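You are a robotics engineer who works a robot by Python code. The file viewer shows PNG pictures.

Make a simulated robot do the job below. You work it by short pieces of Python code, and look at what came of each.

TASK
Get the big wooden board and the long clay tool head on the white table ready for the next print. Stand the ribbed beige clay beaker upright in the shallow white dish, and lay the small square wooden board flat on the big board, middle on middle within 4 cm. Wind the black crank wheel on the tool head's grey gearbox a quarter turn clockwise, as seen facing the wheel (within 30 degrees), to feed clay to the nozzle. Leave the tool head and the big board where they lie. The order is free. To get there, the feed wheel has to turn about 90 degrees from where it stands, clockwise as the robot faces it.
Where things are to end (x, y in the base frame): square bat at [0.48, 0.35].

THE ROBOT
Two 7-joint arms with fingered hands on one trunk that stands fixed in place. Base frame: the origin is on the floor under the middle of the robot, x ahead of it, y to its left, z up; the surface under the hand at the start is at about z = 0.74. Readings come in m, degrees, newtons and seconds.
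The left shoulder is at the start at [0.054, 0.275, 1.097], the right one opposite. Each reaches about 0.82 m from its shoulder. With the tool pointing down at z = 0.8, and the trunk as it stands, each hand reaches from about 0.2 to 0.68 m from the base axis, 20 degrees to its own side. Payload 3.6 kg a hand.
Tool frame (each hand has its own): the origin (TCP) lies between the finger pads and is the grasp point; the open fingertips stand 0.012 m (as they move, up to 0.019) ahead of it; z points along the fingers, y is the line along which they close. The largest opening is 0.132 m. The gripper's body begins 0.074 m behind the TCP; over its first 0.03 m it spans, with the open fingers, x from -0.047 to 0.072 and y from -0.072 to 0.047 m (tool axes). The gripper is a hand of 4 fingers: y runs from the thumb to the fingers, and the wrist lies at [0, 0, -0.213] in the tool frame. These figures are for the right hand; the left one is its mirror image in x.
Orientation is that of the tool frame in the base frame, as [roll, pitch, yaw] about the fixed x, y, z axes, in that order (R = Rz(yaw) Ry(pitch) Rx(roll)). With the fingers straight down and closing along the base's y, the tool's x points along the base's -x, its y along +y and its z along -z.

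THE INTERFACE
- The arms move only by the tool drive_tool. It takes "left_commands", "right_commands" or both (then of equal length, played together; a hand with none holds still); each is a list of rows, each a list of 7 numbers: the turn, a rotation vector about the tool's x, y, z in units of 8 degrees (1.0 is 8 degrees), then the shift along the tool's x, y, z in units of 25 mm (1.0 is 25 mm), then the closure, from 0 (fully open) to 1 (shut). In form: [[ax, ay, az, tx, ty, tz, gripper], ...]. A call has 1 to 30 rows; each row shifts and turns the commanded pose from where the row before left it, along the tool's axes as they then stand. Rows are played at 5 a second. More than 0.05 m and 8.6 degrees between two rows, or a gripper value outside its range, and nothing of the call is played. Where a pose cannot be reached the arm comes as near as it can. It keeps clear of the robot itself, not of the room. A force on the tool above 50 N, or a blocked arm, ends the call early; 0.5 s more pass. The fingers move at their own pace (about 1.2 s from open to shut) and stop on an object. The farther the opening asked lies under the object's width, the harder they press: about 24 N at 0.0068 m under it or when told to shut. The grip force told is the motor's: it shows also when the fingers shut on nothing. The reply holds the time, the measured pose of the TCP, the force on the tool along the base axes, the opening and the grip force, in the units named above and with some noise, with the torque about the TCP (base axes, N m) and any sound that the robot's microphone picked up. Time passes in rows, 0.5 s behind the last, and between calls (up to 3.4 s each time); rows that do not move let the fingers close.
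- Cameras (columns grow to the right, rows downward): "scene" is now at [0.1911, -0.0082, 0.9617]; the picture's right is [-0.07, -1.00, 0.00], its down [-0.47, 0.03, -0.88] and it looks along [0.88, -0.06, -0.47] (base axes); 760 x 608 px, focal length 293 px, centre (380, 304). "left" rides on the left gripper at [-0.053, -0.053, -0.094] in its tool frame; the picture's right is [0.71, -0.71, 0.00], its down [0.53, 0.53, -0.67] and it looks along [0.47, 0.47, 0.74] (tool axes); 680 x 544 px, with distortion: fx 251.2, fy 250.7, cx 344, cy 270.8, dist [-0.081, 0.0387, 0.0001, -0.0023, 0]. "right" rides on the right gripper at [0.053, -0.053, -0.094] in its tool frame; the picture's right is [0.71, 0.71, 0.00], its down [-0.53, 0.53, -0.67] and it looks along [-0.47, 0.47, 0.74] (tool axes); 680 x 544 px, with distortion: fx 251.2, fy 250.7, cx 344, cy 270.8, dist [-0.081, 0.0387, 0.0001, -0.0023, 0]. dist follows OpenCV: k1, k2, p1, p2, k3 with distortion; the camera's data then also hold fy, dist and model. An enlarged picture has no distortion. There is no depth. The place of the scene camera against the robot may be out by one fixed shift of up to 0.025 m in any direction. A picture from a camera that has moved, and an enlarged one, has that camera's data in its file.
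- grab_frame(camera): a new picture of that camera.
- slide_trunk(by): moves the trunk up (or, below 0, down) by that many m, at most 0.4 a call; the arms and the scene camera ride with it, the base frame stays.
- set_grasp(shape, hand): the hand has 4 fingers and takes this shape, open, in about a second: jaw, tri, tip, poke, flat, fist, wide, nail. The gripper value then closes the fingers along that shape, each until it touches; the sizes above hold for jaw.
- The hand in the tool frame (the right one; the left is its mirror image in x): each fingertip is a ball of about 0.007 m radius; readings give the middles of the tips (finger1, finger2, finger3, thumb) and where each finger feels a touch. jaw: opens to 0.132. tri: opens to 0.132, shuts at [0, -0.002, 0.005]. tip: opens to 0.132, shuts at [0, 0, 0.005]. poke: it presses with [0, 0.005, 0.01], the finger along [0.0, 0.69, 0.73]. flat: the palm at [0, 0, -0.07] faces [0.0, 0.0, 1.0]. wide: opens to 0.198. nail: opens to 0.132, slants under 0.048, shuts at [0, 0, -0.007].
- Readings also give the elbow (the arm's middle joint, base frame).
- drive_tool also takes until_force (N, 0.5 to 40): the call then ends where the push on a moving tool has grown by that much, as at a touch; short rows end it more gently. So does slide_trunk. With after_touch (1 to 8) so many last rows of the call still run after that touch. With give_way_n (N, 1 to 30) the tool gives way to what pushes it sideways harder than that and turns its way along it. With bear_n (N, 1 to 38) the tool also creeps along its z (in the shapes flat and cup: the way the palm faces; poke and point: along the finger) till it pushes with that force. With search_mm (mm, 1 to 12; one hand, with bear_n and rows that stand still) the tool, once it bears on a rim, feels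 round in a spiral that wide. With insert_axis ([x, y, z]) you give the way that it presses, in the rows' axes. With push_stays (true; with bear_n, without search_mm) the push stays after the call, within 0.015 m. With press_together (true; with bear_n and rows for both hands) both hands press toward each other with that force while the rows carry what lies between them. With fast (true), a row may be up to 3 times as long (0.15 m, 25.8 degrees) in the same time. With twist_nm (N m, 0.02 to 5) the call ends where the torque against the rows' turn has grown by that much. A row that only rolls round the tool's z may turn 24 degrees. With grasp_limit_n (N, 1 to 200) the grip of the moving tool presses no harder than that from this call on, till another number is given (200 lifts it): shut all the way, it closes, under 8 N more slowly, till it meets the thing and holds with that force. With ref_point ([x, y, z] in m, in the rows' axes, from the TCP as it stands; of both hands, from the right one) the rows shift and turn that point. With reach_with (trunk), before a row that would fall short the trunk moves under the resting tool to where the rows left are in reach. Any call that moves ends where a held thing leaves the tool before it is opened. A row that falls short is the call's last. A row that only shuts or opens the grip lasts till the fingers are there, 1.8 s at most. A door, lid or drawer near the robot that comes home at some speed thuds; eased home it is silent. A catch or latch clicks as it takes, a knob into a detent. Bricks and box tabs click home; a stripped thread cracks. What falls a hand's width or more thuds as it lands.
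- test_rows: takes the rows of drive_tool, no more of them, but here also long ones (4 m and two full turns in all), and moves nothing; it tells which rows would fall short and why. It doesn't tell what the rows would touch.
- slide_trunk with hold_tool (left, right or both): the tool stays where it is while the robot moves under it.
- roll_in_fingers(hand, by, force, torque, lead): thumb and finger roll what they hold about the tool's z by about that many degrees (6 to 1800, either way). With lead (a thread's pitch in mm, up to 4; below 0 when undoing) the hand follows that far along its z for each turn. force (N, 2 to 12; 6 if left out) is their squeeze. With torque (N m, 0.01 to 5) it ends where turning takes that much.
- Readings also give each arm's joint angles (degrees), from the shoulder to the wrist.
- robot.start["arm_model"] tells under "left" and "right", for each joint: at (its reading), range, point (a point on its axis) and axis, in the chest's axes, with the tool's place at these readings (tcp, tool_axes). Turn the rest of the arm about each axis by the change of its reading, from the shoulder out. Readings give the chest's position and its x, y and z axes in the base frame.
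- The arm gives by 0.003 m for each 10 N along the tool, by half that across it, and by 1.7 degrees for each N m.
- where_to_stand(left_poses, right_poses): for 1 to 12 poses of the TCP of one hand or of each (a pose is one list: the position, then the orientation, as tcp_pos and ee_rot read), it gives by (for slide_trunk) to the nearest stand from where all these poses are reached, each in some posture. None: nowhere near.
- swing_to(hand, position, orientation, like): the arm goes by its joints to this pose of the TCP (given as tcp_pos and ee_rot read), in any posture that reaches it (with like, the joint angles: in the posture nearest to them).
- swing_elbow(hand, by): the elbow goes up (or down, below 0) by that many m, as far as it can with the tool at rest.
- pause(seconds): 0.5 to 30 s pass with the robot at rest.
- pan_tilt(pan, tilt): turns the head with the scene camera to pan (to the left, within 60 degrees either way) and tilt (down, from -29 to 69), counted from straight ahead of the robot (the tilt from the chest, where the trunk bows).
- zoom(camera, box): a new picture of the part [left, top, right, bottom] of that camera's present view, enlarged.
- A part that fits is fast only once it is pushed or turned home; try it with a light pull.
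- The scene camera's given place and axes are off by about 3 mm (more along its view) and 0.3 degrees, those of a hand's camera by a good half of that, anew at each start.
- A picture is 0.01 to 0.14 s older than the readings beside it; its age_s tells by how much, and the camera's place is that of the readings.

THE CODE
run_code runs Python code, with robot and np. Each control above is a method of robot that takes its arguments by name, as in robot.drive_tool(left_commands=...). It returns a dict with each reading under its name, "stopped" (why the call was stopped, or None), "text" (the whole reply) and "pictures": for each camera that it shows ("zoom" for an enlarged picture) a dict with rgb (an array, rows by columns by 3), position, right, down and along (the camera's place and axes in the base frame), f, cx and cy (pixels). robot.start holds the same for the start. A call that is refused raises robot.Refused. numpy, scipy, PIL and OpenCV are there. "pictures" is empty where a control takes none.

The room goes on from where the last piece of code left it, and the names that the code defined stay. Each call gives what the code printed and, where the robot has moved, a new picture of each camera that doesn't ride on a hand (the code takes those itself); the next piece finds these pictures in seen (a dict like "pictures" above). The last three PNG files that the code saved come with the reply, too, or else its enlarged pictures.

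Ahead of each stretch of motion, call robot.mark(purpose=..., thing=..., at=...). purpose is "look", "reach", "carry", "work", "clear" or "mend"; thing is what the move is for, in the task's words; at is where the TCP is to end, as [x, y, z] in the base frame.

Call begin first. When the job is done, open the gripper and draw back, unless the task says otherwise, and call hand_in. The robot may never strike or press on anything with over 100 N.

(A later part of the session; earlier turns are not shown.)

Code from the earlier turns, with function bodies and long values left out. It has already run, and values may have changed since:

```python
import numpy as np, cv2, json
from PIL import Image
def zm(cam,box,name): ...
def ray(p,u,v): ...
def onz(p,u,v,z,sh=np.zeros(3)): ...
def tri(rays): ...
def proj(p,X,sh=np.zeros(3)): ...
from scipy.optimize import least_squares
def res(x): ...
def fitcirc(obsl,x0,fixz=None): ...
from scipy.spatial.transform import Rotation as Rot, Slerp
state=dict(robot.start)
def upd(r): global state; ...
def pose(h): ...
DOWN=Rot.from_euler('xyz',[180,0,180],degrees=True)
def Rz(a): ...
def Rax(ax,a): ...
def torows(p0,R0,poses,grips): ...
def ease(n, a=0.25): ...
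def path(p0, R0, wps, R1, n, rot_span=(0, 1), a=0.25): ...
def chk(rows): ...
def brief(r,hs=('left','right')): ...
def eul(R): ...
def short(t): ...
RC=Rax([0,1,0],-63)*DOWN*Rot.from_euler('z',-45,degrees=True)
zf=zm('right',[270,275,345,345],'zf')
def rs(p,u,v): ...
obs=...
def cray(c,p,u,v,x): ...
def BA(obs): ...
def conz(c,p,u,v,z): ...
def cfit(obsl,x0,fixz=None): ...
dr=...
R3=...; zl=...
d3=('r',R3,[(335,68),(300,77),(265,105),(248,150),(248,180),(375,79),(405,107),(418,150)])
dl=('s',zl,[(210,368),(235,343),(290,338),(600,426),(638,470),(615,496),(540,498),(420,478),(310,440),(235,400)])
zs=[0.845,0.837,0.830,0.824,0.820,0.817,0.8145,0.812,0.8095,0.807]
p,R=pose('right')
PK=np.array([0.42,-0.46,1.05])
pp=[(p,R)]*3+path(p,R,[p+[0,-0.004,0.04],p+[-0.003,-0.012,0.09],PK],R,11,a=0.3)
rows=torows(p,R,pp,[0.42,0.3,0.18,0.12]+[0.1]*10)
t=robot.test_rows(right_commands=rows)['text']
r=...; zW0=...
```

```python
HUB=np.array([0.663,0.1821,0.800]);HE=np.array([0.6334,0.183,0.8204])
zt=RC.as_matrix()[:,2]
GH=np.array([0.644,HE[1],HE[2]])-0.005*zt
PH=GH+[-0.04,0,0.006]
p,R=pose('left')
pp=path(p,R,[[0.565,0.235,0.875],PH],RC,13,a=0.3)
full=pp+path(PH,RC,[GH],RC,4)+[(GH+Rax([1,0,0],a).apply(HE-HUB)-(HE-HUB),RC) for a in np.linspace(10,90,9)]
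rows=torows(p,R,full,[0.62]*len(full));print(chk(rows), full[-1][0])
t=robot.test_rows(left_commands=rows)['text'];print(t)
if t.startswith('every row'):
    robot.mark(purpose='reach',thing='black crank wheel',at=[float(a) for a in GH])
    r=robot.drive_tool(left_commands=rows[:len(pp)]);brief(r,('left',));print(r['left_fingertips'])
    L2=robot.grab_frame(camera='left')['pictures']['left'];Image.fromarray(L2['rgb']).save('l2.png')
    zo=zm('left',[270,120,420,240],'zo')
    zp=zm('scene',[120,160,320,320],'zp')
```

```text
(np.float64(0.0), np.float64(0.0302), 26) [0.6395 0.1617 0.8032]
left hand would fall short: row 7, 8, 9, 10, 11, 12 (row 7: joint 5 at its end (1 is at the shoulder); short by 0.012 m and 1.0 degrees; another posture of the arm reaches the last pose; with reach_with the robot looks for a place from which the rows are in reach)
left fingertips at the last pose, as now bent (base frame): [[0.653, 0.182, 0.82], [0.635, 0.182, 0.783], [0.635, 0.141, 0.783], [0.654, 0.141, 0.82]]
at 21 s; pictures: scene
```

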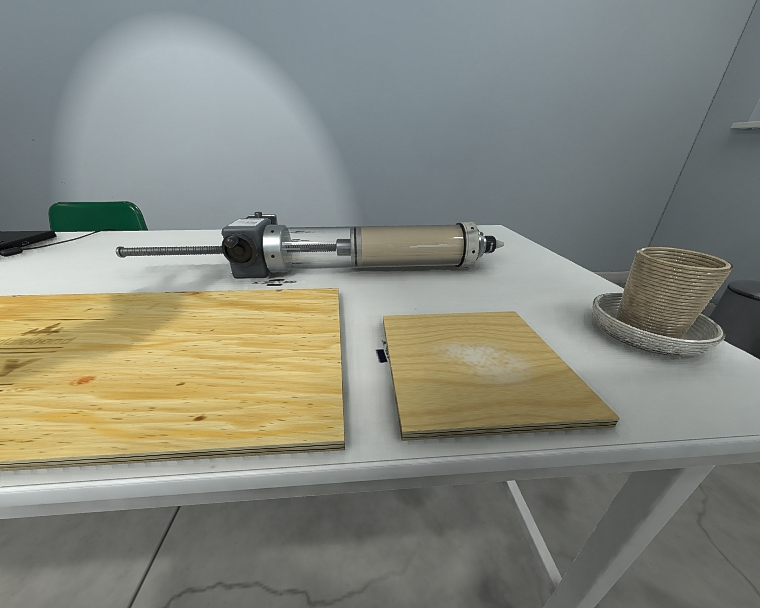

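```python
p,R=pose('left')
for pitch in (-63,-58,-54,-50):
  for yaw in (0,-10,10):
    Rc=Rz(yaw)*Rax([0,1,0],pitch)*DOWN*Rot.from_euler('z',-45,degrees=True)
    zt=Rc.as_matrix()[:,2]
    gh=np.array([0.644,HE[1],HE[2]])-0.005*zt;ph=gh+[-0.04,0,0.006]
    pp=path(p,R,[[0.565,0.235,0.875],ph],Rc,13,(0,0.6),a=0.3)
    full=pp+path(ph,Rc,[gh],Rc,4)+[(gh+Rax([1,0,0],a).apply(HE-HUB)-(HE-HUB),Rc) for a in np.linspace(10,90,9)]
    rows=torows(p,R,full,[0.62]*len(full))
    print(pitch,yaw,short(robot.test_rows(left_commands=rows)['text'])[:170])
AM=robot.start['arm_model']
def fk(h,q):
    m=AM[h];T=np.eye(4);pts=[]
    for i in range(7):
        a=np.array(m['axis'][i]);c=np.array(m['point'][i])
        pts.append((T@np.r_[c,1])[:3])
        Rm=Rax(a,q[i]-m['at'][i]).as_matrix();A=np.eye(4);A[:3,:3]=Rm;A[:3,3]=c-Rm@c;T=T@A
    tcp=(T@np.r_[m['tcp'],1])[:3];Rt=T[:3,:3]@np.array(m['tool_axes']).T
    C=np.array(state['chest axes']).T;c0=np.array(state['chest position'])
    return c0+C@tcp,Rot.from_matrix(C@Rt),[c0+C@x for x in pts]
a,b,c=fk('left',state['left_joint angles']);print(a,eul(b),c[3],state['left_tcp_pos'],state['left_ee_rot'],state['left_elbow'])
```

```text
-63 0 left hand would fall short: row 7, 8, 9, 10, 11, 12, 25 (row 7: joint 5 at its end (1 is at the shoulder); short by 0.021 m and 0.0 degrees; another posture of the arm re
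-63 -10 left hand would fall short: row 9, 10, 11, 12, 22 (row 9: joint 5 at its end (1 is at the shoulder); short by 0.028 m and 0.0 degrees; another posture of the arm reaches 
-63 10 every row is in reach
-58 0 every row is in reach
-58 -10 left hand would fall short: row 11, 12 (row 11: joint 5 at its end (1 is at the shoulder); short by 0.013 m and 0.0 degrees; another posture of the arm reaches the last p
-58 10 every row is in reach
-54 0 every row is in reach
-54 -10 every row is in reach
-54 10 every row is in reach
-50 0 every row is in reach
-50 -10 every row is in reach
-50 10 every row is in reach
[0.5271 0.38   1.0045] [-125.85982481906372, 39.20361300670478, -114.58076235791421] [0.1298 0.5729 1.1604] [0.5288, 0.3801, 1.0016] [-125.9, 39.2, -114.7] [0.1297, 0.5748, 1.1603]
at 21 s; pictures: scene
```

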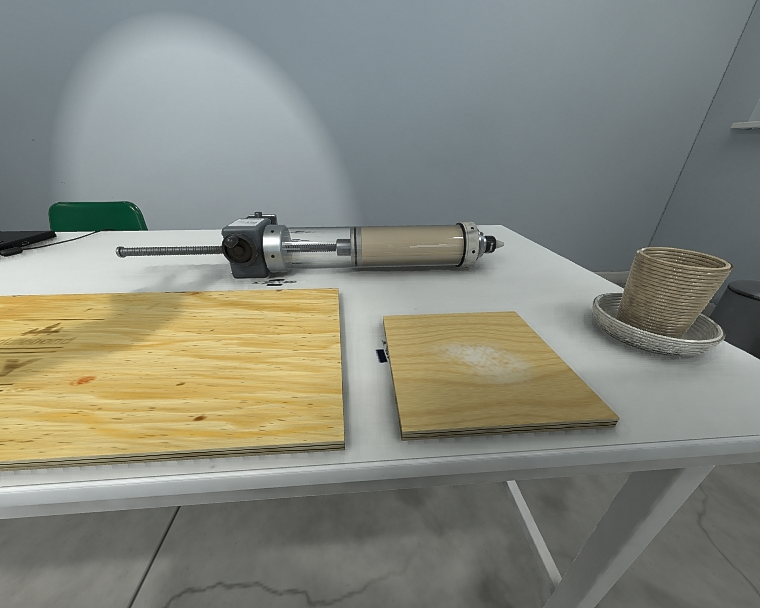

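```python
RC=Rz(4)*Rax([0,1,0],-58)*DOWN*Rot.from_euler('z',-45,degrees=True)
zt=RC.as_matrix()[:,2]
GH=np.array([0.644,HE[1],HE[2]])-0.005*zt
PH=GH+[-0.04,0,0.006]
p,R=pose('left')
pp=path(p,R,[[0.565,0.235,0.875],PH],RC,13,(0,0.6),a=0.3)
full=pp+path(PH,RC,[GH],RC,4)+[(GH+Rax([1,0,0],a).apply(HE-HUB)-(HE-HUB),RC) for a in np.linspace(10,90,9)]
rows=torows(p,R,full,[0.65]*len(full));print(chk(rows), full[-1][0])
t=robot.test_rows(left_commands=rows)['text'];print(t)
if t.startswith('every row'):
    robot.mark(purpose='reach',thing='black crank wheel',at=[float(a) for a in GH])
    r=robot.drive_tool(left_commands=rows[:len(pp)]);brief(r,('left',));print(r['left_fingertips'],PH)
    L2=robot.grab_frame(camera='left')['pictures']['left'];Image.fromarray(L2['rgb']).save('l2.png')
    zo=zm('left',[270,120,420,240],'zo')
    zp=zm('scene',[120,160,320,320],'zp')
```

```text
(np.float64(1.2), np.float64(0.0302), 26) [0.6398 0.1614 0.8035]
every row is in reach
left fingertips at the last pose, as now bent (base frame): [[0.654, 0.183, 0.819], [0.632, 0.181, 0.784], [0.635, 0.14, 0.784], [0.657, 0.141, 0.819]]
t 24.0 stopped None
left ('tcp_pos', [0.5998, 0.1826, 0.8283]) ('ee_rot', [-131.2, 36.9, -113.9]) ('force', [0.0, -0.3, -0.3]) ('moment', [-0.02, -0.02, -0.02]) ('opening', 0.0466) ('grip_force', 0.0) ('joint angles', [75.7, 47.6, -88.0, 106.2, -164.2, 71.9, 56.8]) ('elbow', [0.3255, 0.4266, 1.0426])
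[[-0.0287, 0.0003, 0.0049], [0.0001, 0.0289, 0.0048], [0.0292, 0.0003, 0.0047], [0.0002, -0.0306, 0.0055]] [0.5998 0.1827 0.829 ]
at 24 s; pictures: scene, l2.png, zo.png, zp.png
```

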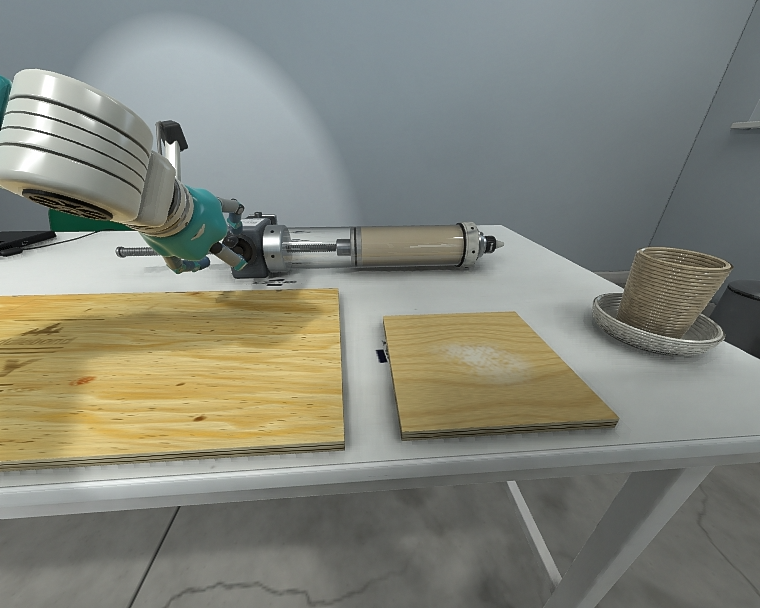

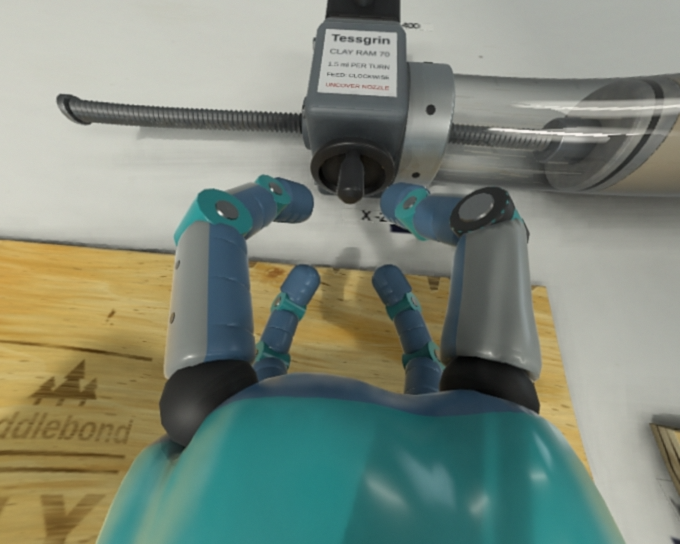

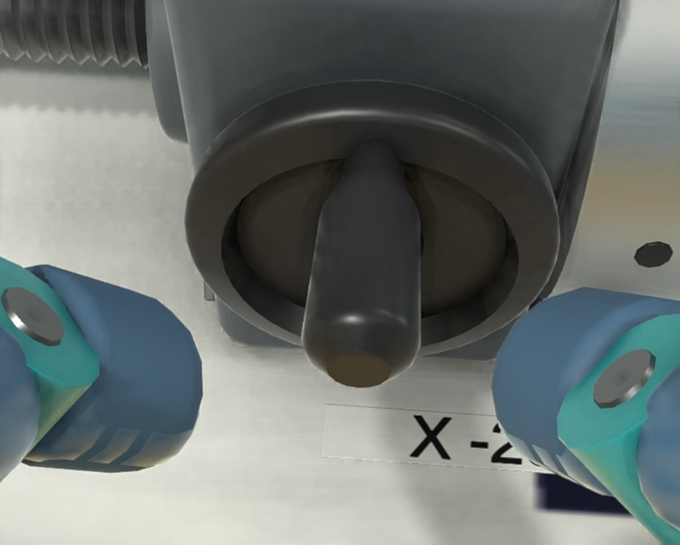

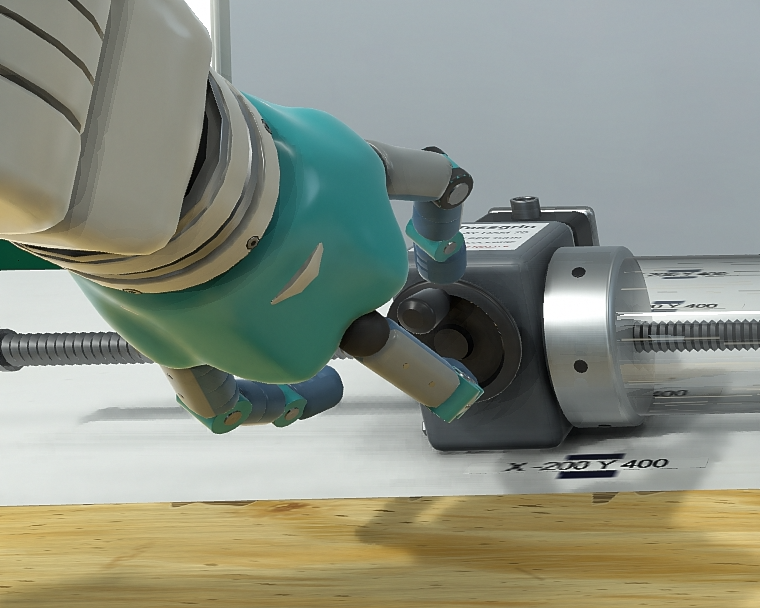

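```python
obs['hend']+=[('l',zo,358,370),('s',zW0,217,293),('s',zp,414,318)]
obs['hub']+=[('s',zW0,295,345),('s',zp,451,343)]
obs['labFL']+=[('l',L2,326,28)];obs['labFR']+=[('l',L2,397,33)]
obs['bigFR']+=[('l',L2,546,287)]
CAL,P=BA(obs)
def conx(c,p,u,v,x):
    o,d=cray(c,p,u,v,CAL);return o+d*(x-o[0])/d[0]
def wfit(obsl,x0):
    def r(x):
        return np.array([np.hypot(*(conx(c,p,u,v,x[0])[1:]-x[1:3]))-x[3] for c,p,pts in obsl for u,v in pts])
    s=least_squares(r,x0);return s.x,np.abs(s.fun).max()
# inner edge of the rim's face
print('rim inner',wfit([('l',zo,[(221,240),(520,250),(250,185),(300,163),(450,175),(490,198),(250,300),(480,315)]),
 ('s',zW0,[(402,355),(310,443),(230,408),(188,330),(330,255),(380,300),(375,420)]),
 ('r',zf,[(191,250),(290,155),(230,175),(380,175),(443,290),(230,335),(290,375)])],[0.66,0.182,0.80,0.022]))
he=P['hend']
a=conz('l',zo,306,300,he[2]);b=conz('l',zo,420,300,he[2]);print('handle sides',a,b,np.linalg.norm(a-b))
print('handle neck',conz('l',zo,372,200,he[2]),conz('l',zo,375,170,he[2]))
```

```text
scene [-0.0051 -0.0057 -0.0166] [-0.0972 -0.0644 -0.0565] 
left [0.0002 0.0013 0.0022] [-0.266  -0.0122 -0.0492] 
right [-0.0036 -0.0004  0.0015] [ 0.1049  0.146  -0.1185] 
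board z 0.7521916679083024 0.0015013730181605948 max res 2.1422904524386164 rms 0.44605369179333837
bigNR [0.3345 0.0025 0.7521] [0.0014 0.0013 0.0015]
knot1 [0.363  0.1205 0.7522] [0.0013 0.0012 0.0015]
knot2 [0.4046 0.1571 0.7523] [0.0012 0.0012 0.0015]
red [0.4157 0.2501 0.7523] [0.0012 0.0015 0.0015]
smNL [ 0.3392 -0.0418  0.7513] [0.0015 0.0013 0.002 ]
smFL [ 0.5191 -0.0415  0.7513] [0.0014 0.0014 0.0018]
smFR [ 0.5175 -0.2208  0.7523] [0.0019 0.0018 0.0025]
bigFR [0.6088 0.0228 0.7521] [0.0014 0.0013 0.0015]
coin [0.3537 0.2883 0.7528] [0.0018 0.0041 0.0038]
hend [0.6324 0.1827 0.8207] [0.0014 0.001  0.0014]
hub [0.6623 0.1822 0.8005] [0.0018 0.0012 0.0015]
socket [0.7913 0.182  0.8362] [0.0018 0.0013 0.0015]
labFL [0.7523 0.2047 0.832 ] [0.0017 0.0012 0.0014]
labFR [0.7501 0.159  0.8327] [0.0017 0.0012 0.0014]
bigFL [0.6191 0.6752 0.7522] [0.0021 0.0031 0.0016]
bigNL [0.337  0.6798 0.7522] [0.0021 0.0032 0.0016]
rim inner (array([0.663 , 0.1827, 0.8002, 0.0219]), np.float64(0.001392604314102961))
handle sides [0.6415 0.1898 0.8207] [0.6426 0.1755 0.8207] 0.014273264755473863
handle neck [0.657  0.1824 0.8207] [0.6616 0.1823 0.8207]
at 24 s; pictures: none, as the robot has not moved
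```

```python
HUB=np.array([0.663,0.1824,0.8003]);HE=np.array([0.6324,0.1826,0.8206])
GH=np.array([0.644,HE[1],HE[2]])-0.005*zt
p,R=pose('left')
pp=path(p,R,[GH+[-0.02,0,0.001],GH],RC,6,a=0.3)+[(GH,RC)]*2
rows=torows(p,R,pp,[0.68,0.71,0.74,0.76,0.77,0.78,0.88,0.88])
t=robot.test_rows(left_commands=rows)['text'];print(short(t))
if t.startswith('every row'):
    r=robot.drive_tool(left_commands=rows,grasp_limit_n=15,until_force=6);brief(r,('left',));print(r['left_fingertips'],r.get('left_touch'),GH)
    L3=robot.grab_frame(camera='left')['pictures']['left'];Image.fromarray(L3['rgb']).save('l3.png')
    zq=zm('left',[260,160,430,296],'zq')
    zr=zm('scene',[170,180,300,300],'zr')
```

```text
every row is in reach
t 27.5 stopped None
left ('tcp_pos', [0.64, 0.1835, 0.8232]) ('ee_rot', [-131.2, 36.9, -113.9]) ('force', [-0.7, 0.2, -0.5]) ('moment', [-0.01, -0.01, 0.01]) ('opening', 0.0175) ('grip_force', 3.5) ('joint angles', [76.0, 44.6, -87.2, 96.0, -162.8, 65.3, 53.7]) ('elbow', [0.3305, 0.4134, 1.0388])
[[-0.0107, -0.0006, 0.0025], [0.0003, 0.0142, 0.0044], [0.0135, -0.0002, 0.0037], [0.0004, -0.0117, 0.0037]] [[-0.0057, 0.0005, 0.0054], [0.0009, 0.0092, 0.0032], [0.009, 0.0009, 0.0033], [-0.0006, -0.0068, 0.0055]] [0.6398 0.1823 0.8232]
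at 27 s; pictures: scene, l3.png, zq.png, zr.png
```

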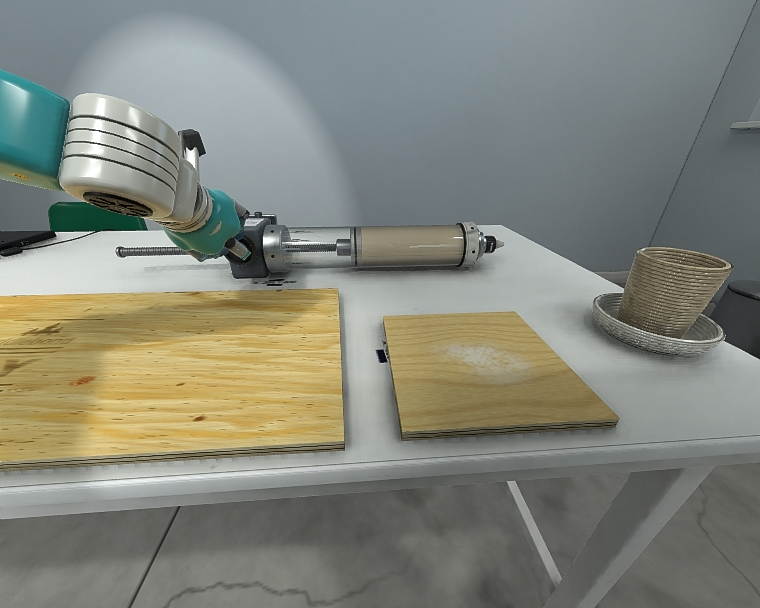

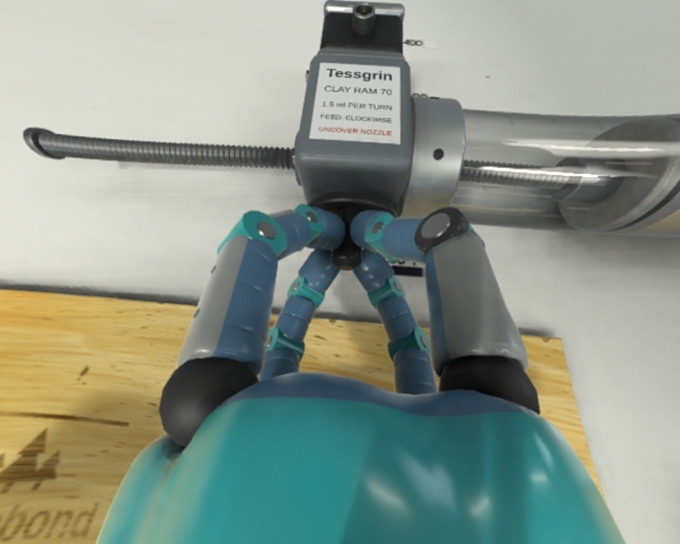

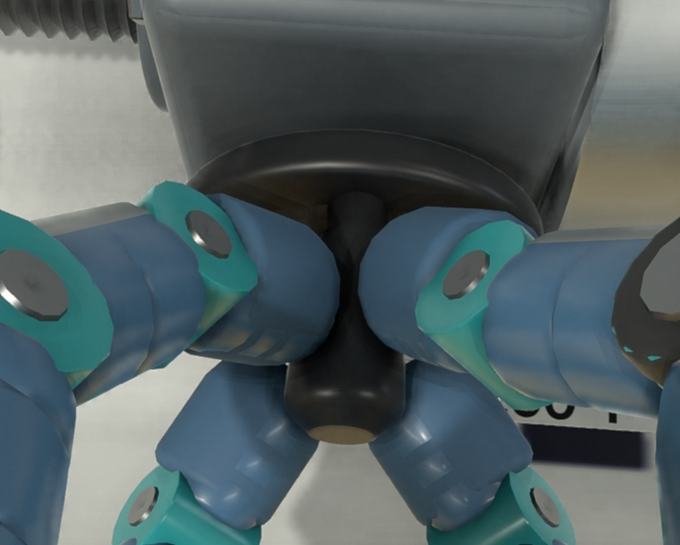

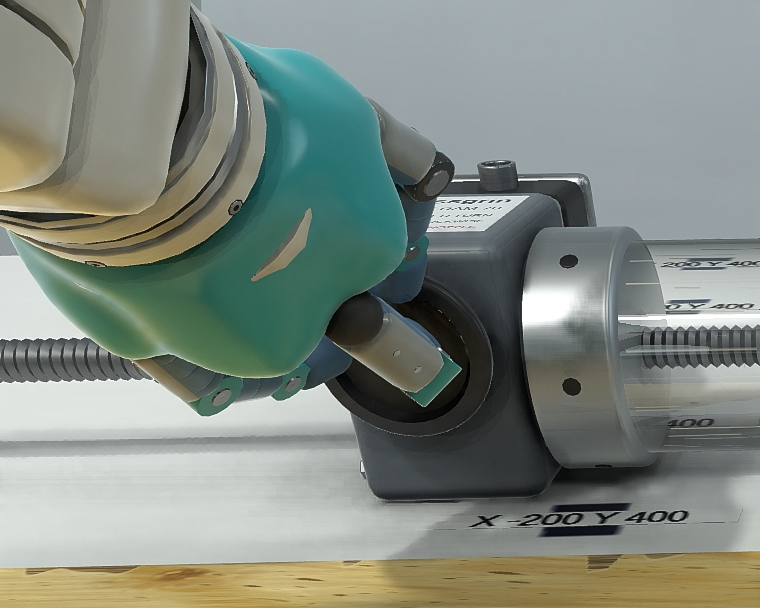

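```python
p,R=pose('left')
rad=np.array([0,0.0002,0.0203])
angs=92*ease(12,0.2)
pp=[(p+Rax([1,0,0],a).apply(rad)-rad,R) for a in angs]
rows=torows(p,R,pp,[0.88]*len(pp))
t=robot.test_rows(left_commands=rows)['text'];print(short(t))
if t.startswith('every row'):
    robot.mark(purpose='work',thing='black crank wheel',at=[float(a) for a in pp[-1][0]])
    r=robot.drive_tool(left_commands=rows,until_force=12);brief(r,('left',));print(r['left_fingertips'],r.get('left_touch'),pp[-1][0]);print([l for l in r['text'].split('\n') if 'sound' in l or 'heard' in l])
    L4=robot.grab_frame(camera='left')['pictures']['left'];Image.fromarray(L4['rgb']).save('l4.png')
    zs_=zm('left',[240,150,410,286],'zs')
    zt_=zm('scene',[170,180,300,300],'zt')
```

```text
every row is in reach
t 29.1 stopped stopped in row 6 (left hand): the force on the tool changed by as much as was asked; the commanded pose now lies on the row's line, as far along as the tool got
left ('tcp_pos', [0.6405, 0.182, 0.8234]) ('ee_rot', [-131.7, 37.1, -113.2]) ('force', [-2.9, 2.5, 0.1]) ('moment', [0.04, -0.04, -0.01]) ('opening', 0.0172) ('grip_force', 5.3) ('joint angles', [77.1, 43.7, -88.2, 95.3, -161.7, 66.3, 54.3]) ('elbow', [0.3368, 0.4073, 1.0429])
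[[-0.0117, 0.0007, 0.0024], [0.0003, 0.0142, 0.0044], [0.0133, 0.0004, 0.0041], [0.0004, -0.0117, 0.0037]] [[-0.0072, -0.0001, 0.0044], [0.0001, 0.0101, 0.0028], [0.0078, 0.0024, 0.0029], [-0.0004, -0.0069, 0.0062]] [0.64   0.163  0.8024]
[]
at 29 s; pictures: scene, l4.png, zs.png, zt.png
```

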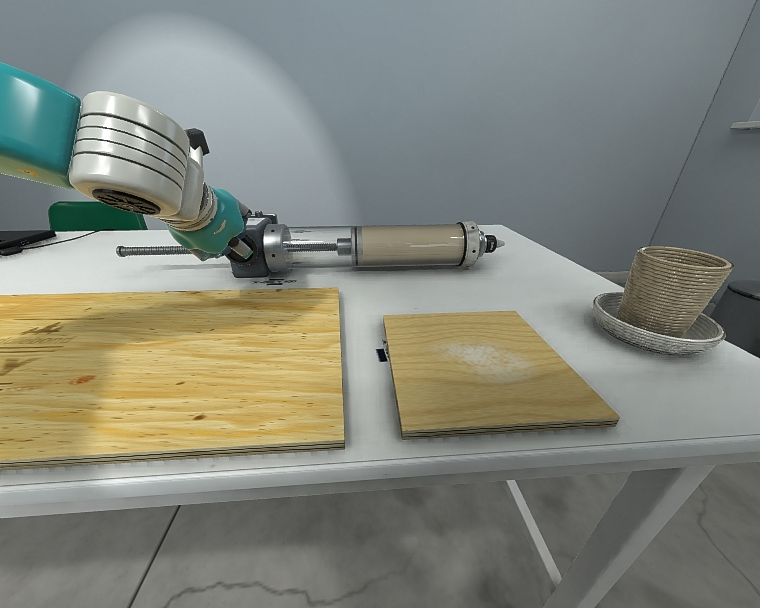

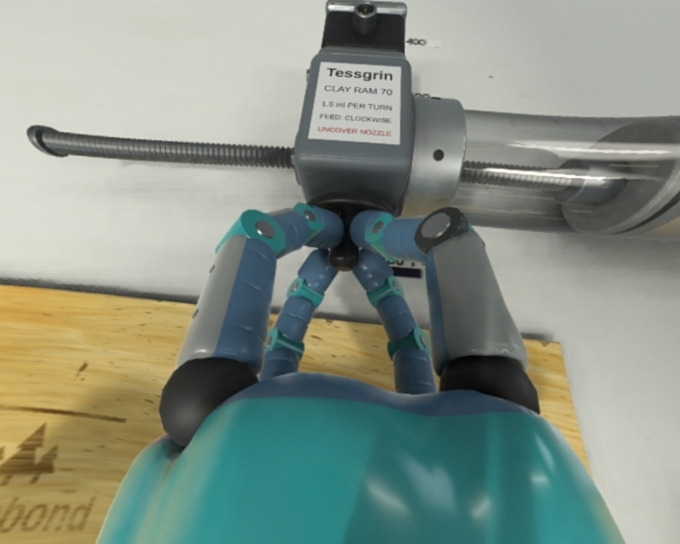

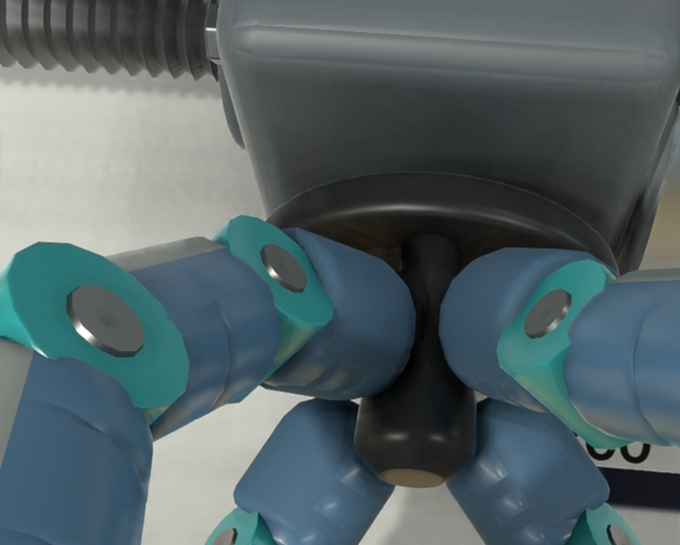

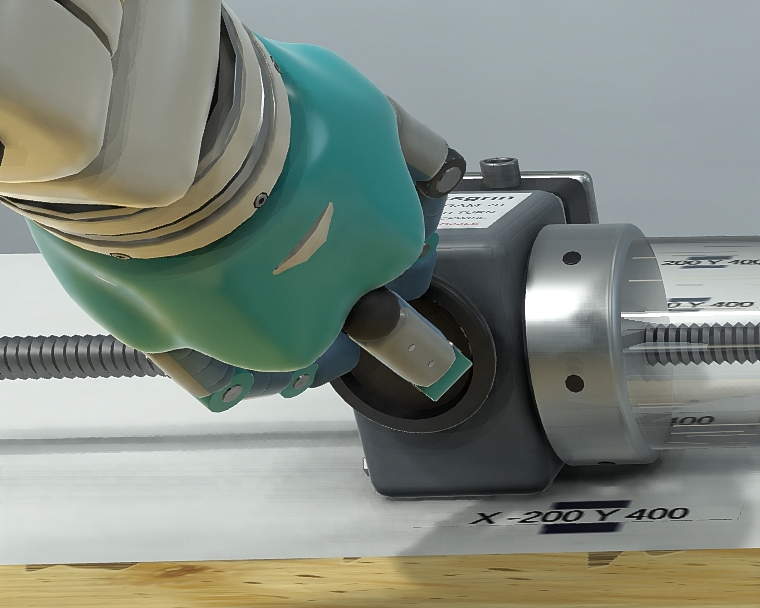

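```python
print(r['text'])
def hang(c,p,u,v):
    X=conx(c,p,u,v,0.6324);d=X-HUB
    return X,np.degrees(np.arctan2(-d[1],d[2])),np.hypot(d[1],d[2])
print(hang('l',zo,358,370));print(hang('l',zq,343,433));print(hang('l',zs_,413,477))
for pic,pt in ((L2,(326,28)),(L3,(320,62)),(L4,(320,61))): print(conz('l',pic,*pt,0.832))
zu=zm('left',[270,0,470,160],'zu')
zv=zm('scene',[430,205,530,285],'zv')
```

```text
time_s: 29.1
left_tcp_pos: [0.6405, 0.182, 0.8234]
left_ee_rot: [-131.7, 37.1, -113.2]
left_force: [-2.9, 2.5, 0.1]
left_moment: [0.04, -0.04, -0.01]
left_opening: 0.0172
left_grip_force: 5.3
left_shape: jaw
left_fingertips: [[-0.0117, 0.0007, 0.0024], [0.0003, 0.0142, 0.0044], [0.0133, 0.0004, 0.0041], [0.0004, -0.0117, 0.0037]]
left_touch: [[-0.0072, -0.0001, 0.0044], [0.0001, 0.0101, 0.0028], [0.0078, 0.0024, 0.0029], [-0.0004, -0.0069, 0.0062]]
left_joint angles: [77.1, 43.7, -88.2, 95.3, -161.7, 66.3, 54.3]
left_elbow: [0.3368, 0.4073, 1.0429]
right_tcp_pos: [0.418, -0.4611, 1.0484]
right_ee_rot: [169.2, -0.1, 160.1]
right_force: [0.0, -1.0, 0.6]
right_moment: [-0.01, -0.01, 0.0]
right_opening: 0.117
right_grip_force: 0.0
right_shape: jaw
right_fingertips: [[0.0658, 0.0001, 0.0049], [-0.0001, 0.0667, 0.0054], [-0.0661, 0.0004, 0.0052], [0.0, -0.0662, 0.0049]]
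right_joint angles: [92.2, 99.2, -71.6, 95.6, 117.0, -95.2, -49.6]
right_elbow: [0.1303, -0.5635, 1.1894]
left joints allow a turn about the tool's z of: [280.0, -120.0]
trunk travel left (down, up): [-0.351, 0.325]
chest position: [0.0142, -0.0002, 1.0731]
chest axes: [[0.998, 0.0, -0.063], [0.0, 1.0, -0.0002], [0.063, 0.0002, 0.998]]
head pan, tilt: [-4.2, 27.8]
stopped in row 6 (left hand): the force on the tool changed by as much as was asked; the commanded pose now lies on the row's line, as far along as the tool got
(array([0.6324, 0.1826, 0.8203]), np.float64(-0.7156974180144441), np.float64(0.019974302377693154))
(array([0.6324, 0.1805, 0.8246]), np.float64(4.383250898904974), np.float64(0.02437992099321887))
(array([0.6324, 0.18  , 0.8266]), np.float64(5.270779967685305), np.float64(0.026395273121702867))
[0.7529 0.2056 0.832 ]
[0.7559 0.2044 0.832 ]
[0.7559 0.2044 0.832 ]
at 29 s; pictures: zu.png, zv.png
```

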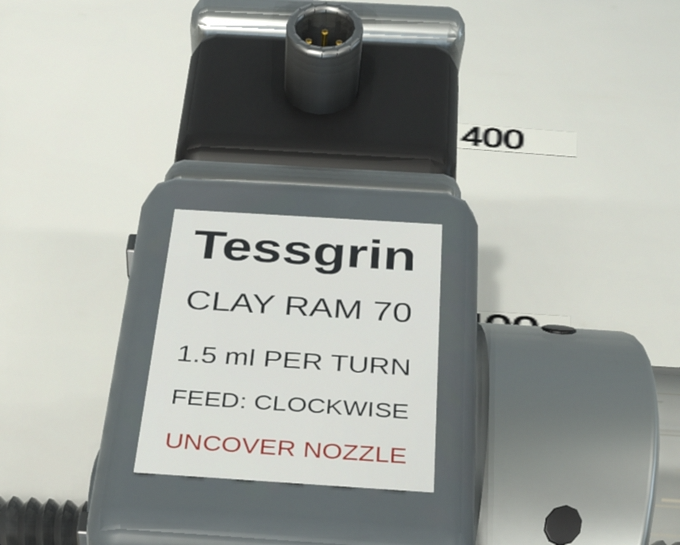

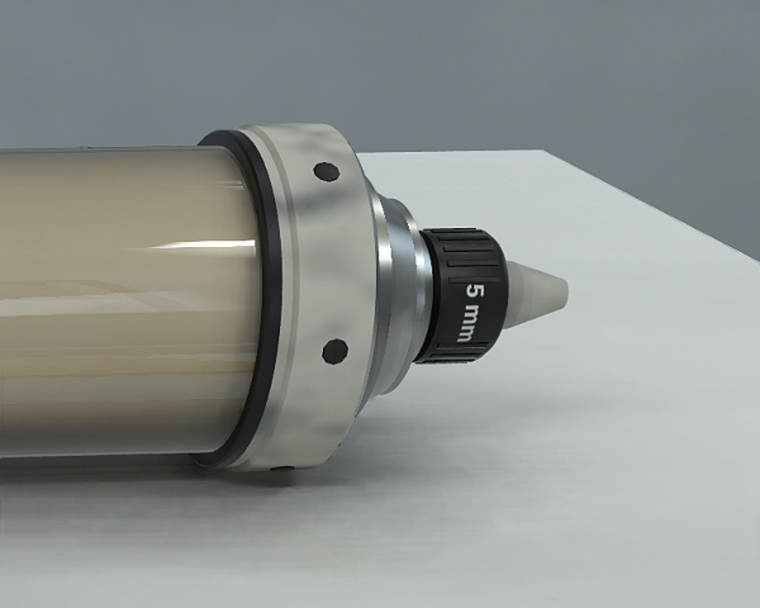

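```python
p,R=pose('left')
c=np.array([0.0008,0.00125,0.004])
g0=p+R.apply(c);print('grip centre',g0)
ctr=np.array([g0[0],HUB[1],HUB[2]])
def crank(th,k=0.4):
    Q=Rax([1,0,0],k*th)*R*Rot.from_euler('z',(1-k)*th/R.as_matrix()[0,2],degrees=True)
    g=ctr+Rax([1,0,0],th).apply(g0-ctr)
    return g-Q.apply(c),Q
angs=91*ease(18,0.15)
pp=[crank(a) for a in angs]
rows=torows(p,R,pp,[0.88]*len(pp));print(chk(rows))
q,Q=pp[-1]
print('end',q,'wrist',q+Q.apply([0,0,-0.213]),'cam',q+Q.apply([-0.053,-0.053,-0.094]))
print('lowest knuckle',min((a+B.apply(v))[2] for a,B in pp for v in ([.055,0,-.03],[-.055,0,-.03],[0,.055,-.03],[0,-.055,-.03],[.055,0,-.08],[-.055,0,-.08],[0,.055,-.08],[0,-.055,-.08])))
t=robot.test_rows(left_commands=rows)['text'];print(short(t))
if t.startswith('every row'):
    robot.mark(purpose='work',thing='black crank wheel',at=[float(a) for a in q])
    r=robot.drive_tool(left_commands=rows,until_force=14);brief(r,('left',));print(r['left_fingertips'],r.get('left_touch'));print([l for l in r['text'].split('\n') if 'sound' in l or 'heard' in l])
    L5=robot.grab_frame(camera='left')['pictures']['left'];Image.fromarray(L5['rgb']).save('l5.png')
    zs2=zm('left',[260,160,430,296],'zs2')
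    zt2=zm('scene',[170,180,300,300],'zt2')
```

```text
grip centre [0.6431 0.1826 0.8201]
(np.float64(6.4), np.float64(0.0023), 18)
end [0.64   0.1598 0.801 ] wrist [0.4602 0.08   0.8825] cam [0.5833 0.0554 0.8193]
lowest knuckle 0.7685774737124818
every row is in reach
t 31.2 stopped stopped in row 9 (left hand): the held thing left the tool; the commanded pose is now the measured one
left ('tcp_pos', [0.6419, 0.1731, 0.8206]) ('ee_rot', [-167.9, 59.7, -152.5]) ('force', [-1.8, 0.7, 2.1]) ('moment', [0.0, 0.01, -0.01]) ('opening', 0.0162) ('grip_force', 0.1) ('joint angles', [86.0, 37.2, -100.1, 91.5, -157.5, 72.8, 30.9]) ('elbow', [0.3571, 0.3595, 1.0652])
[[-0.016, 0.0, 0.0049], [0.0, 0.0197, 0.0072], [0.0144, 0.0, 0.0048], [-0.0003, -0.0142, 0.0048]] [[-0.0123, 0.0026, 0.0089], [-0.0016, 0.0154, 0.005], None, None]
[]
at 31 s; pictures: scene, l5.png, zs2.png, zt2.png
```

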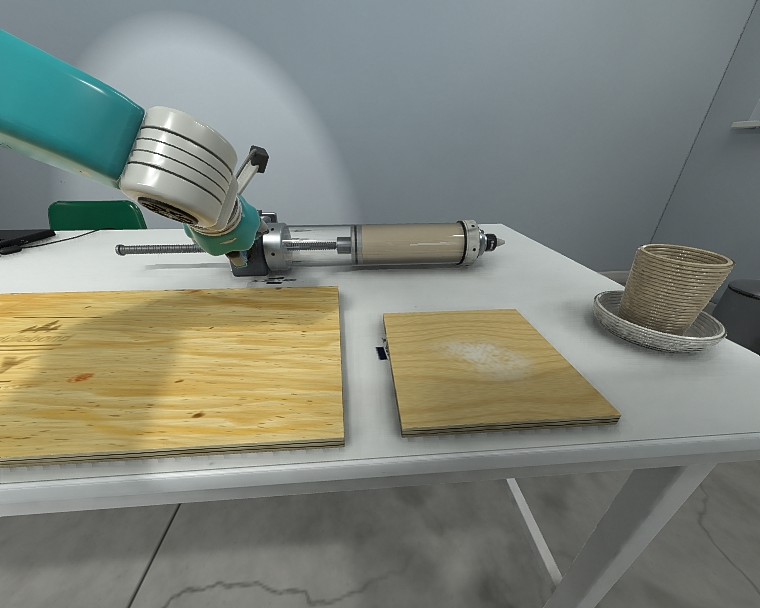

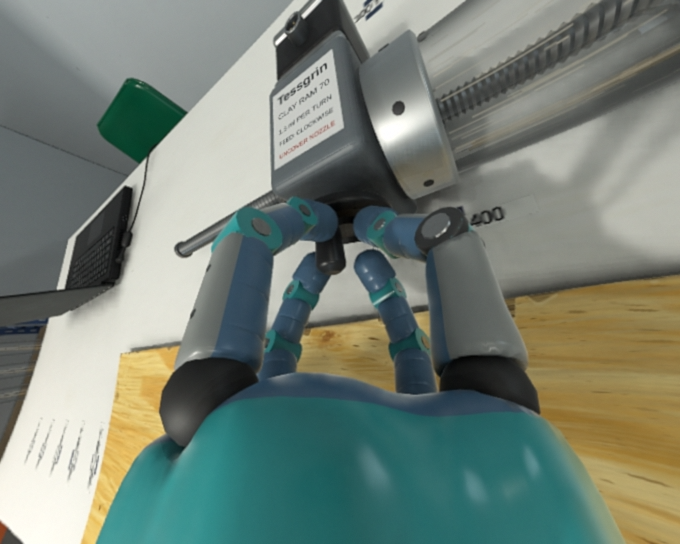

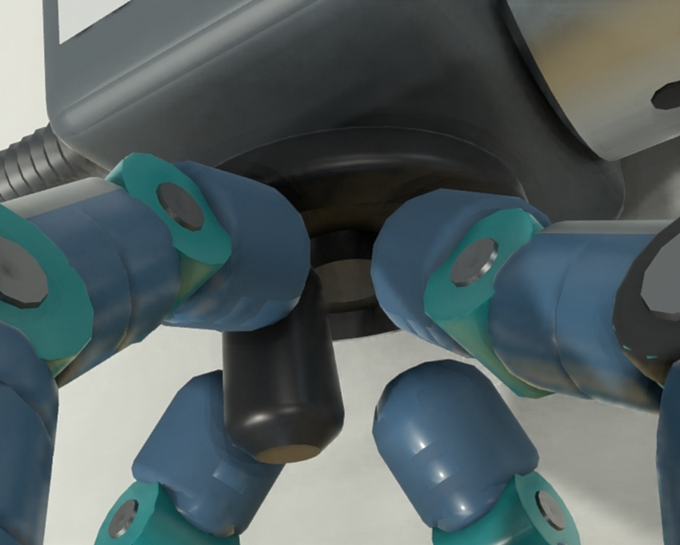

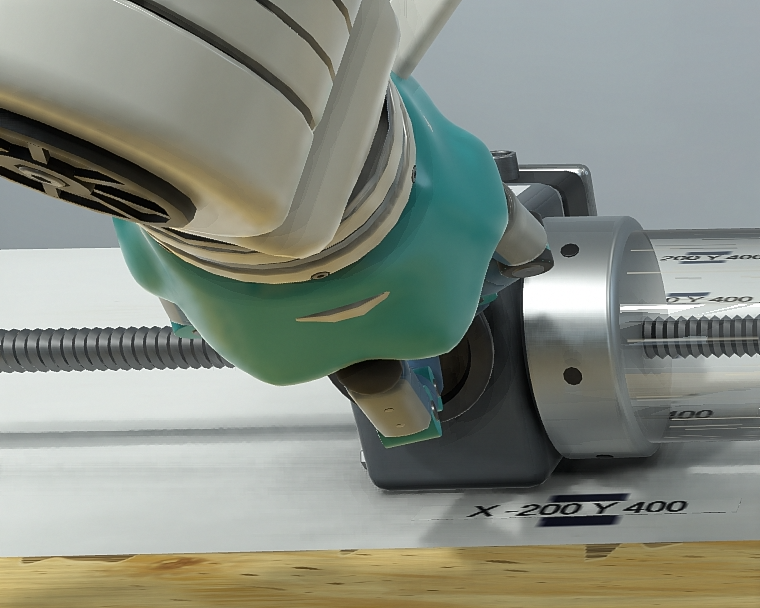

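```python
print(r['text'])
p,R=pose('left')
print(hang('l',zs2,288,453))
o,d=cray('l',zs2,288,453,CAL)
for x in (0.630,0.632,0.634,0.636): print(conx('l',zs2,288,453,x))
print('tips',[p+R.apply(v) for v in state['left_fingertips']])
print('touch',[p+R.apply(v) for v in r['left_touch'] if v is not None])
print('label',conz('l',L5,273,102,0.832),conz('l',L5,333,47,0.832),P['labFL'],P['labFR'])
zw=zm('left',[250,20,470,230],'zw')
```

```text
time_s: 31.2
left_tcp_pos: [0.6419, 0.1731, 0.8206]
left_ee_rot: [-167.9, 59.7, -152.5]
left_force: [-1.8, 0.7, 2.1]
left_moment: [0.0, 0.01, -0.01]
left_opening: 0.0162
left_grip_force: 0.1
left_shape: jaw
left_fingertips: [[-0.016, 0.0, 0.0049], [0.0, 0.0197, 0.0072], [0.0144, 0.0, 0.0048], [-0.0003, -0.0142, 0.0048]]
left_touch: [[-0.0123, 0.0026, 0.0089], [-0.0016, 0.0154, 0.005], -, -]
left_joint angles: [86.0, 37.2, -100.1, 91.5, -157.5, 72.8, 30.9]
left_elbow: [0.3571, 0.3595, 1.0652]
right_tcp_pos: [0.4182, -0.4618, 1.0477]
right_ee_rot: [169.2, -0.1, 160.1]
right_force: [0.4, -0.2, 0.3]
right_moment: [-0.02, -0.01, 0.0]
right_opening: 0.117
right_grip_force: 0.1
right_shape: jaw
right_fingertips: [[0.0658, 0.0001, 0.0049], [-0.0001, 0.0667, 0.0054], [-0.0661, 0.0004, 0.0052], [0.0, -0.0662, 0.0049]]
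right_joint angles: [92.5, 99.2, -71.4, 95.4, 117.1, -95.6, -49.6]
right_elbow: [0.1323, -0.5626, 1.1857]
left joints allow a turn about the tool's z of: [240.0, -150.0]
trunk travel left (down, up): [-0.349, 0.327]
chest position: [0.0144, -0.0004, 1.071]
chest axes: [[0.9979, 0.0, -0.0644], [0.0, 1.0, 0.0002], [0.0644, -0.0002, 0.9979]]
head pan, tilt: [-4.2, 27.8]
stopped in row 9 (left hand): the held thing left the tool; the commanded pose is now the measured one
(array([0.6324, 0.178 , 0.8229]), np.float64(11.009768264749782), np.float64(0.022988987514494123))
[0.63   0.1733 0.8299]
[0.632  0.1772 0.824 ]
[0.634  0.1811 0.8182]
[0.636  0.185  0.8123]
tips [array([0.6532, 0.1778, 0.832 ]), array([0.6423, 0.1933, 0.815 ]), array([0.6395, 0.1707, 0.8058]), array([0.6502, 0.1606, 0.82  ])]
touch [array([0.6542, 0.1803, 0.8266]), array([0.6424, 0.1891, 0.8179])]
label [0.7482 0.2031 0.832 ] [0.7528 0.1567 0.832 ] [0.7523 0.2047 0.832 ] [0.7501 0.159  0.8327]
at 31 s; pictures: zw.png
```

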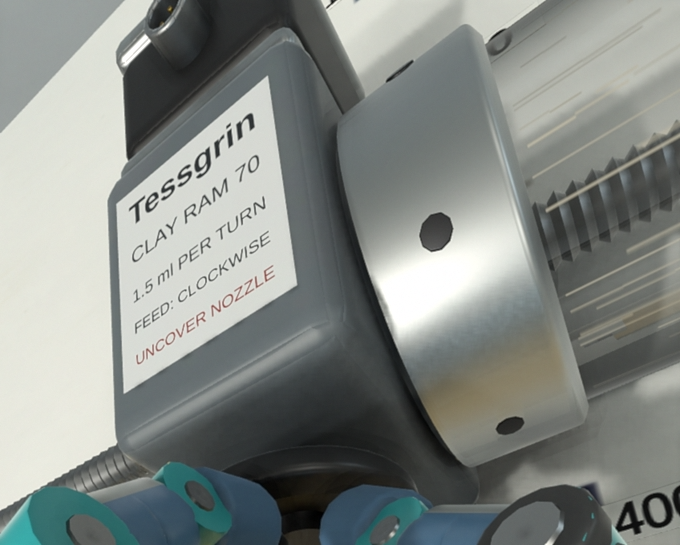

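```python
p,R=pose('left')
Rb=Rax([0,1,0],-58)*DOWN*Rot.from_euler('z',-45,degrees=True)
cc=np.array([0,0,0.004])
gH=np.array([0.645,0.1818,0.8205]);ctr=np.array([0.645,HUB[1],HUB[2]])
def plan(a0,a1,tot=88,b0=0):
    R0_=Rax([1,0,0],a0)*Rb*Rot.from_euler('z',b0,degrees=True)
    k=(a1-a0)/tot
    def f(th):
        Q=Rax([1,0,0],k*th)*R0_*Rot.from_euler('z',(1-k)*th/R0_.as_matrix()[0,2],degrees=True)
        g=ctr+Rax([1,0,0],th).apply(gH-ctr)
        return g-Q.apply(cc),Q
    return f
for a0,a1 in ((-30,55),(-20,55),(-10,55),(0,55)):
    f=plan(a0,a1)
    q0,Q0=f(0)
    pp=path(p,R,[(p+q0)/2+[-0.003,0.003,0],q0],Q0,10)+[f(a) for a in 88*ease(18,0.15)]
    rows=torows(p,R,pp,[0.8]*len(pp))
    q,Q=pp[-1]
    low=min((a+B.apply(v))[2] for a,B in pp for v in ([.055,0,-.03],[-.055,0,-.03],[0,.055,-.03],[0,-.055,-.03],[.055,0,-.08],[-.055,0,-.08],[0,.055,-.08],[0,-.055,-.08]))
    print(a0,a1,chk(rows),'wrist',q+Q.apply([0,0,-0.213]),'cam',q+Q.apply([-0.053,-0.053,-0.094]),'low',round(low,3))
    print('    ',short(robot.test_rows(left_commands=rows)['text'])[:200])
zx=zm('right',[0,0,680,544],'zx')
```

```text
-30 55 (np.float64(8.3), np.float64(0.0022), 28) wrist [0.461  0.068  0.8664] cam [0.6015 0.065  0.8628] low 0.761
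     left hand would fall short: row 7, 8 (row 7: joint 5 at its end (1 is at the shoulder); short by 0.0 m and 7.0 degrees; another posture of the arm reaches the last pose; with reach_with the robot look
-20 55 (np.float64(7.0), np.float64(0.0022), 28) wrist [0.461  0.068  0.8664] cam [0.6002 0.0581 0.8491] low 0.765
     left hand would fall short: row 8 (row 8: joint 5 at its end (1 is at the shoulder); short by 0.001 m and 7.0 degrees; another posture of the arm reaches the last pose; with reach_with the robot looks
-10 55 (np.float64(5.8), np.float64(0.0022), 28) wrist [0.461  0.068  0.8664] cam [0.5972 0.0537 0.8347] low 0.771
     every row is in reach
0 55 (np.float64(5.9), np.float64(0.0022), 28) wrist [0.461  0.068  0.8664] cam [0.5928 0.0521 0.82  ] low 0.769
     every row is in reach
at 31 s; pictures: scene, zx.png
```

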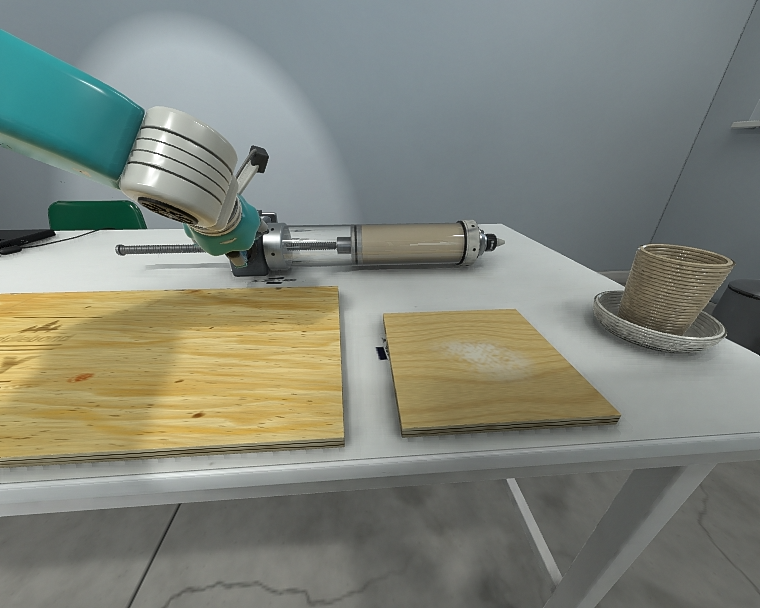

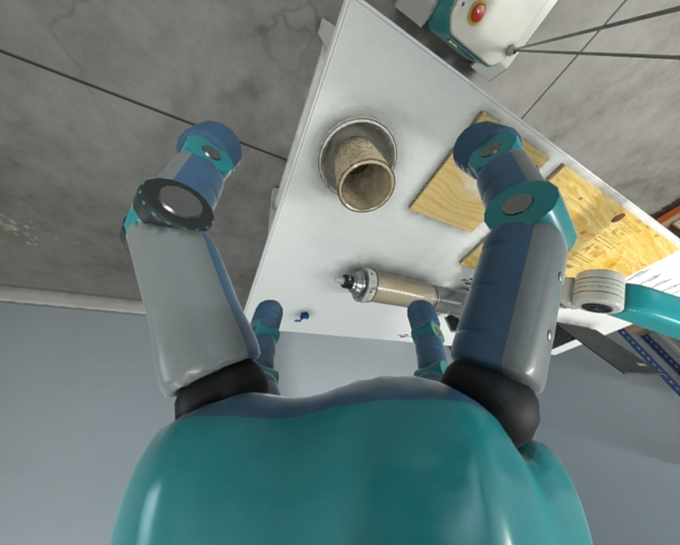

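```python
f=plan(-10,55)
q0,Q0=f(0)
p,R=pose('left')
pp=path(p,R,[(p+q0)/2+[-0.003,0.003,0],q0],Q0,9,a=0.2)+[(q0,Q0)]
rows=torows(p,R,pp,[0.82,0.8]+[0.8]*7+[1.0]);print(chk(rows))
t=robot.test_rows(left_commands=rows)['text'];print(short(t))
if t.startswith('every row'):
    robot.mark(purpose='mend',thing='black crank wheel',at=[float(a) for a in q0])
    r=robot.drive_tool(left_commands=rows,grasp_limit_n=30);brief(r,('left',));print(r['left_fingertips'],r.get('left_touch'),q0)
    L6=robot.grab_frame(camera='left')['pictures']['left'];Image.fromarray(L6['rgb']).save('l6.png')
    zs3=zm('left',[260,160,430,296],'zs3')
    zy=zm('right',[280,295,330,335],'zy')
```

```text
(np.float64(6.0), np.float64(0.0019), 10)
every row is in reach
t 34.5 stopped None
left ('tcp_pos', [0.6429, 0.1856, 0.8216]) ('ee_rot', [-127.3, 28.9, -115.5]) ('force', [0.8, 0.6, -0.4]) ('moment', [0.05, 0.01, -0.01]) ('opening', 0.013) ('grip_force', 17.1) ('joint angles', [82.3, 48.7, -97.3, 97.2, -163.8, 52.4, 67.1]) ('elbow', [0.3358, 0.4211, 1.0714])
[[-0.0125, 0.0001, 0.0053], [0.0002, 0.0106, 0.0062], [0.013, 0.0003, 0.0062], [-0.0003, -0.0142, 0.0048]] [[-0.0064, -0.0008, 0.0073], [0.0005, 0.0059, 0.0046], [0.0094, 0.0002, 0.0029], [-0.0011, -0.0097, 0.0053]] [0.6416 0.1822 0.8226]
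at 34 s; pictures: scene, l6.png, zs3.png, zy.png
```

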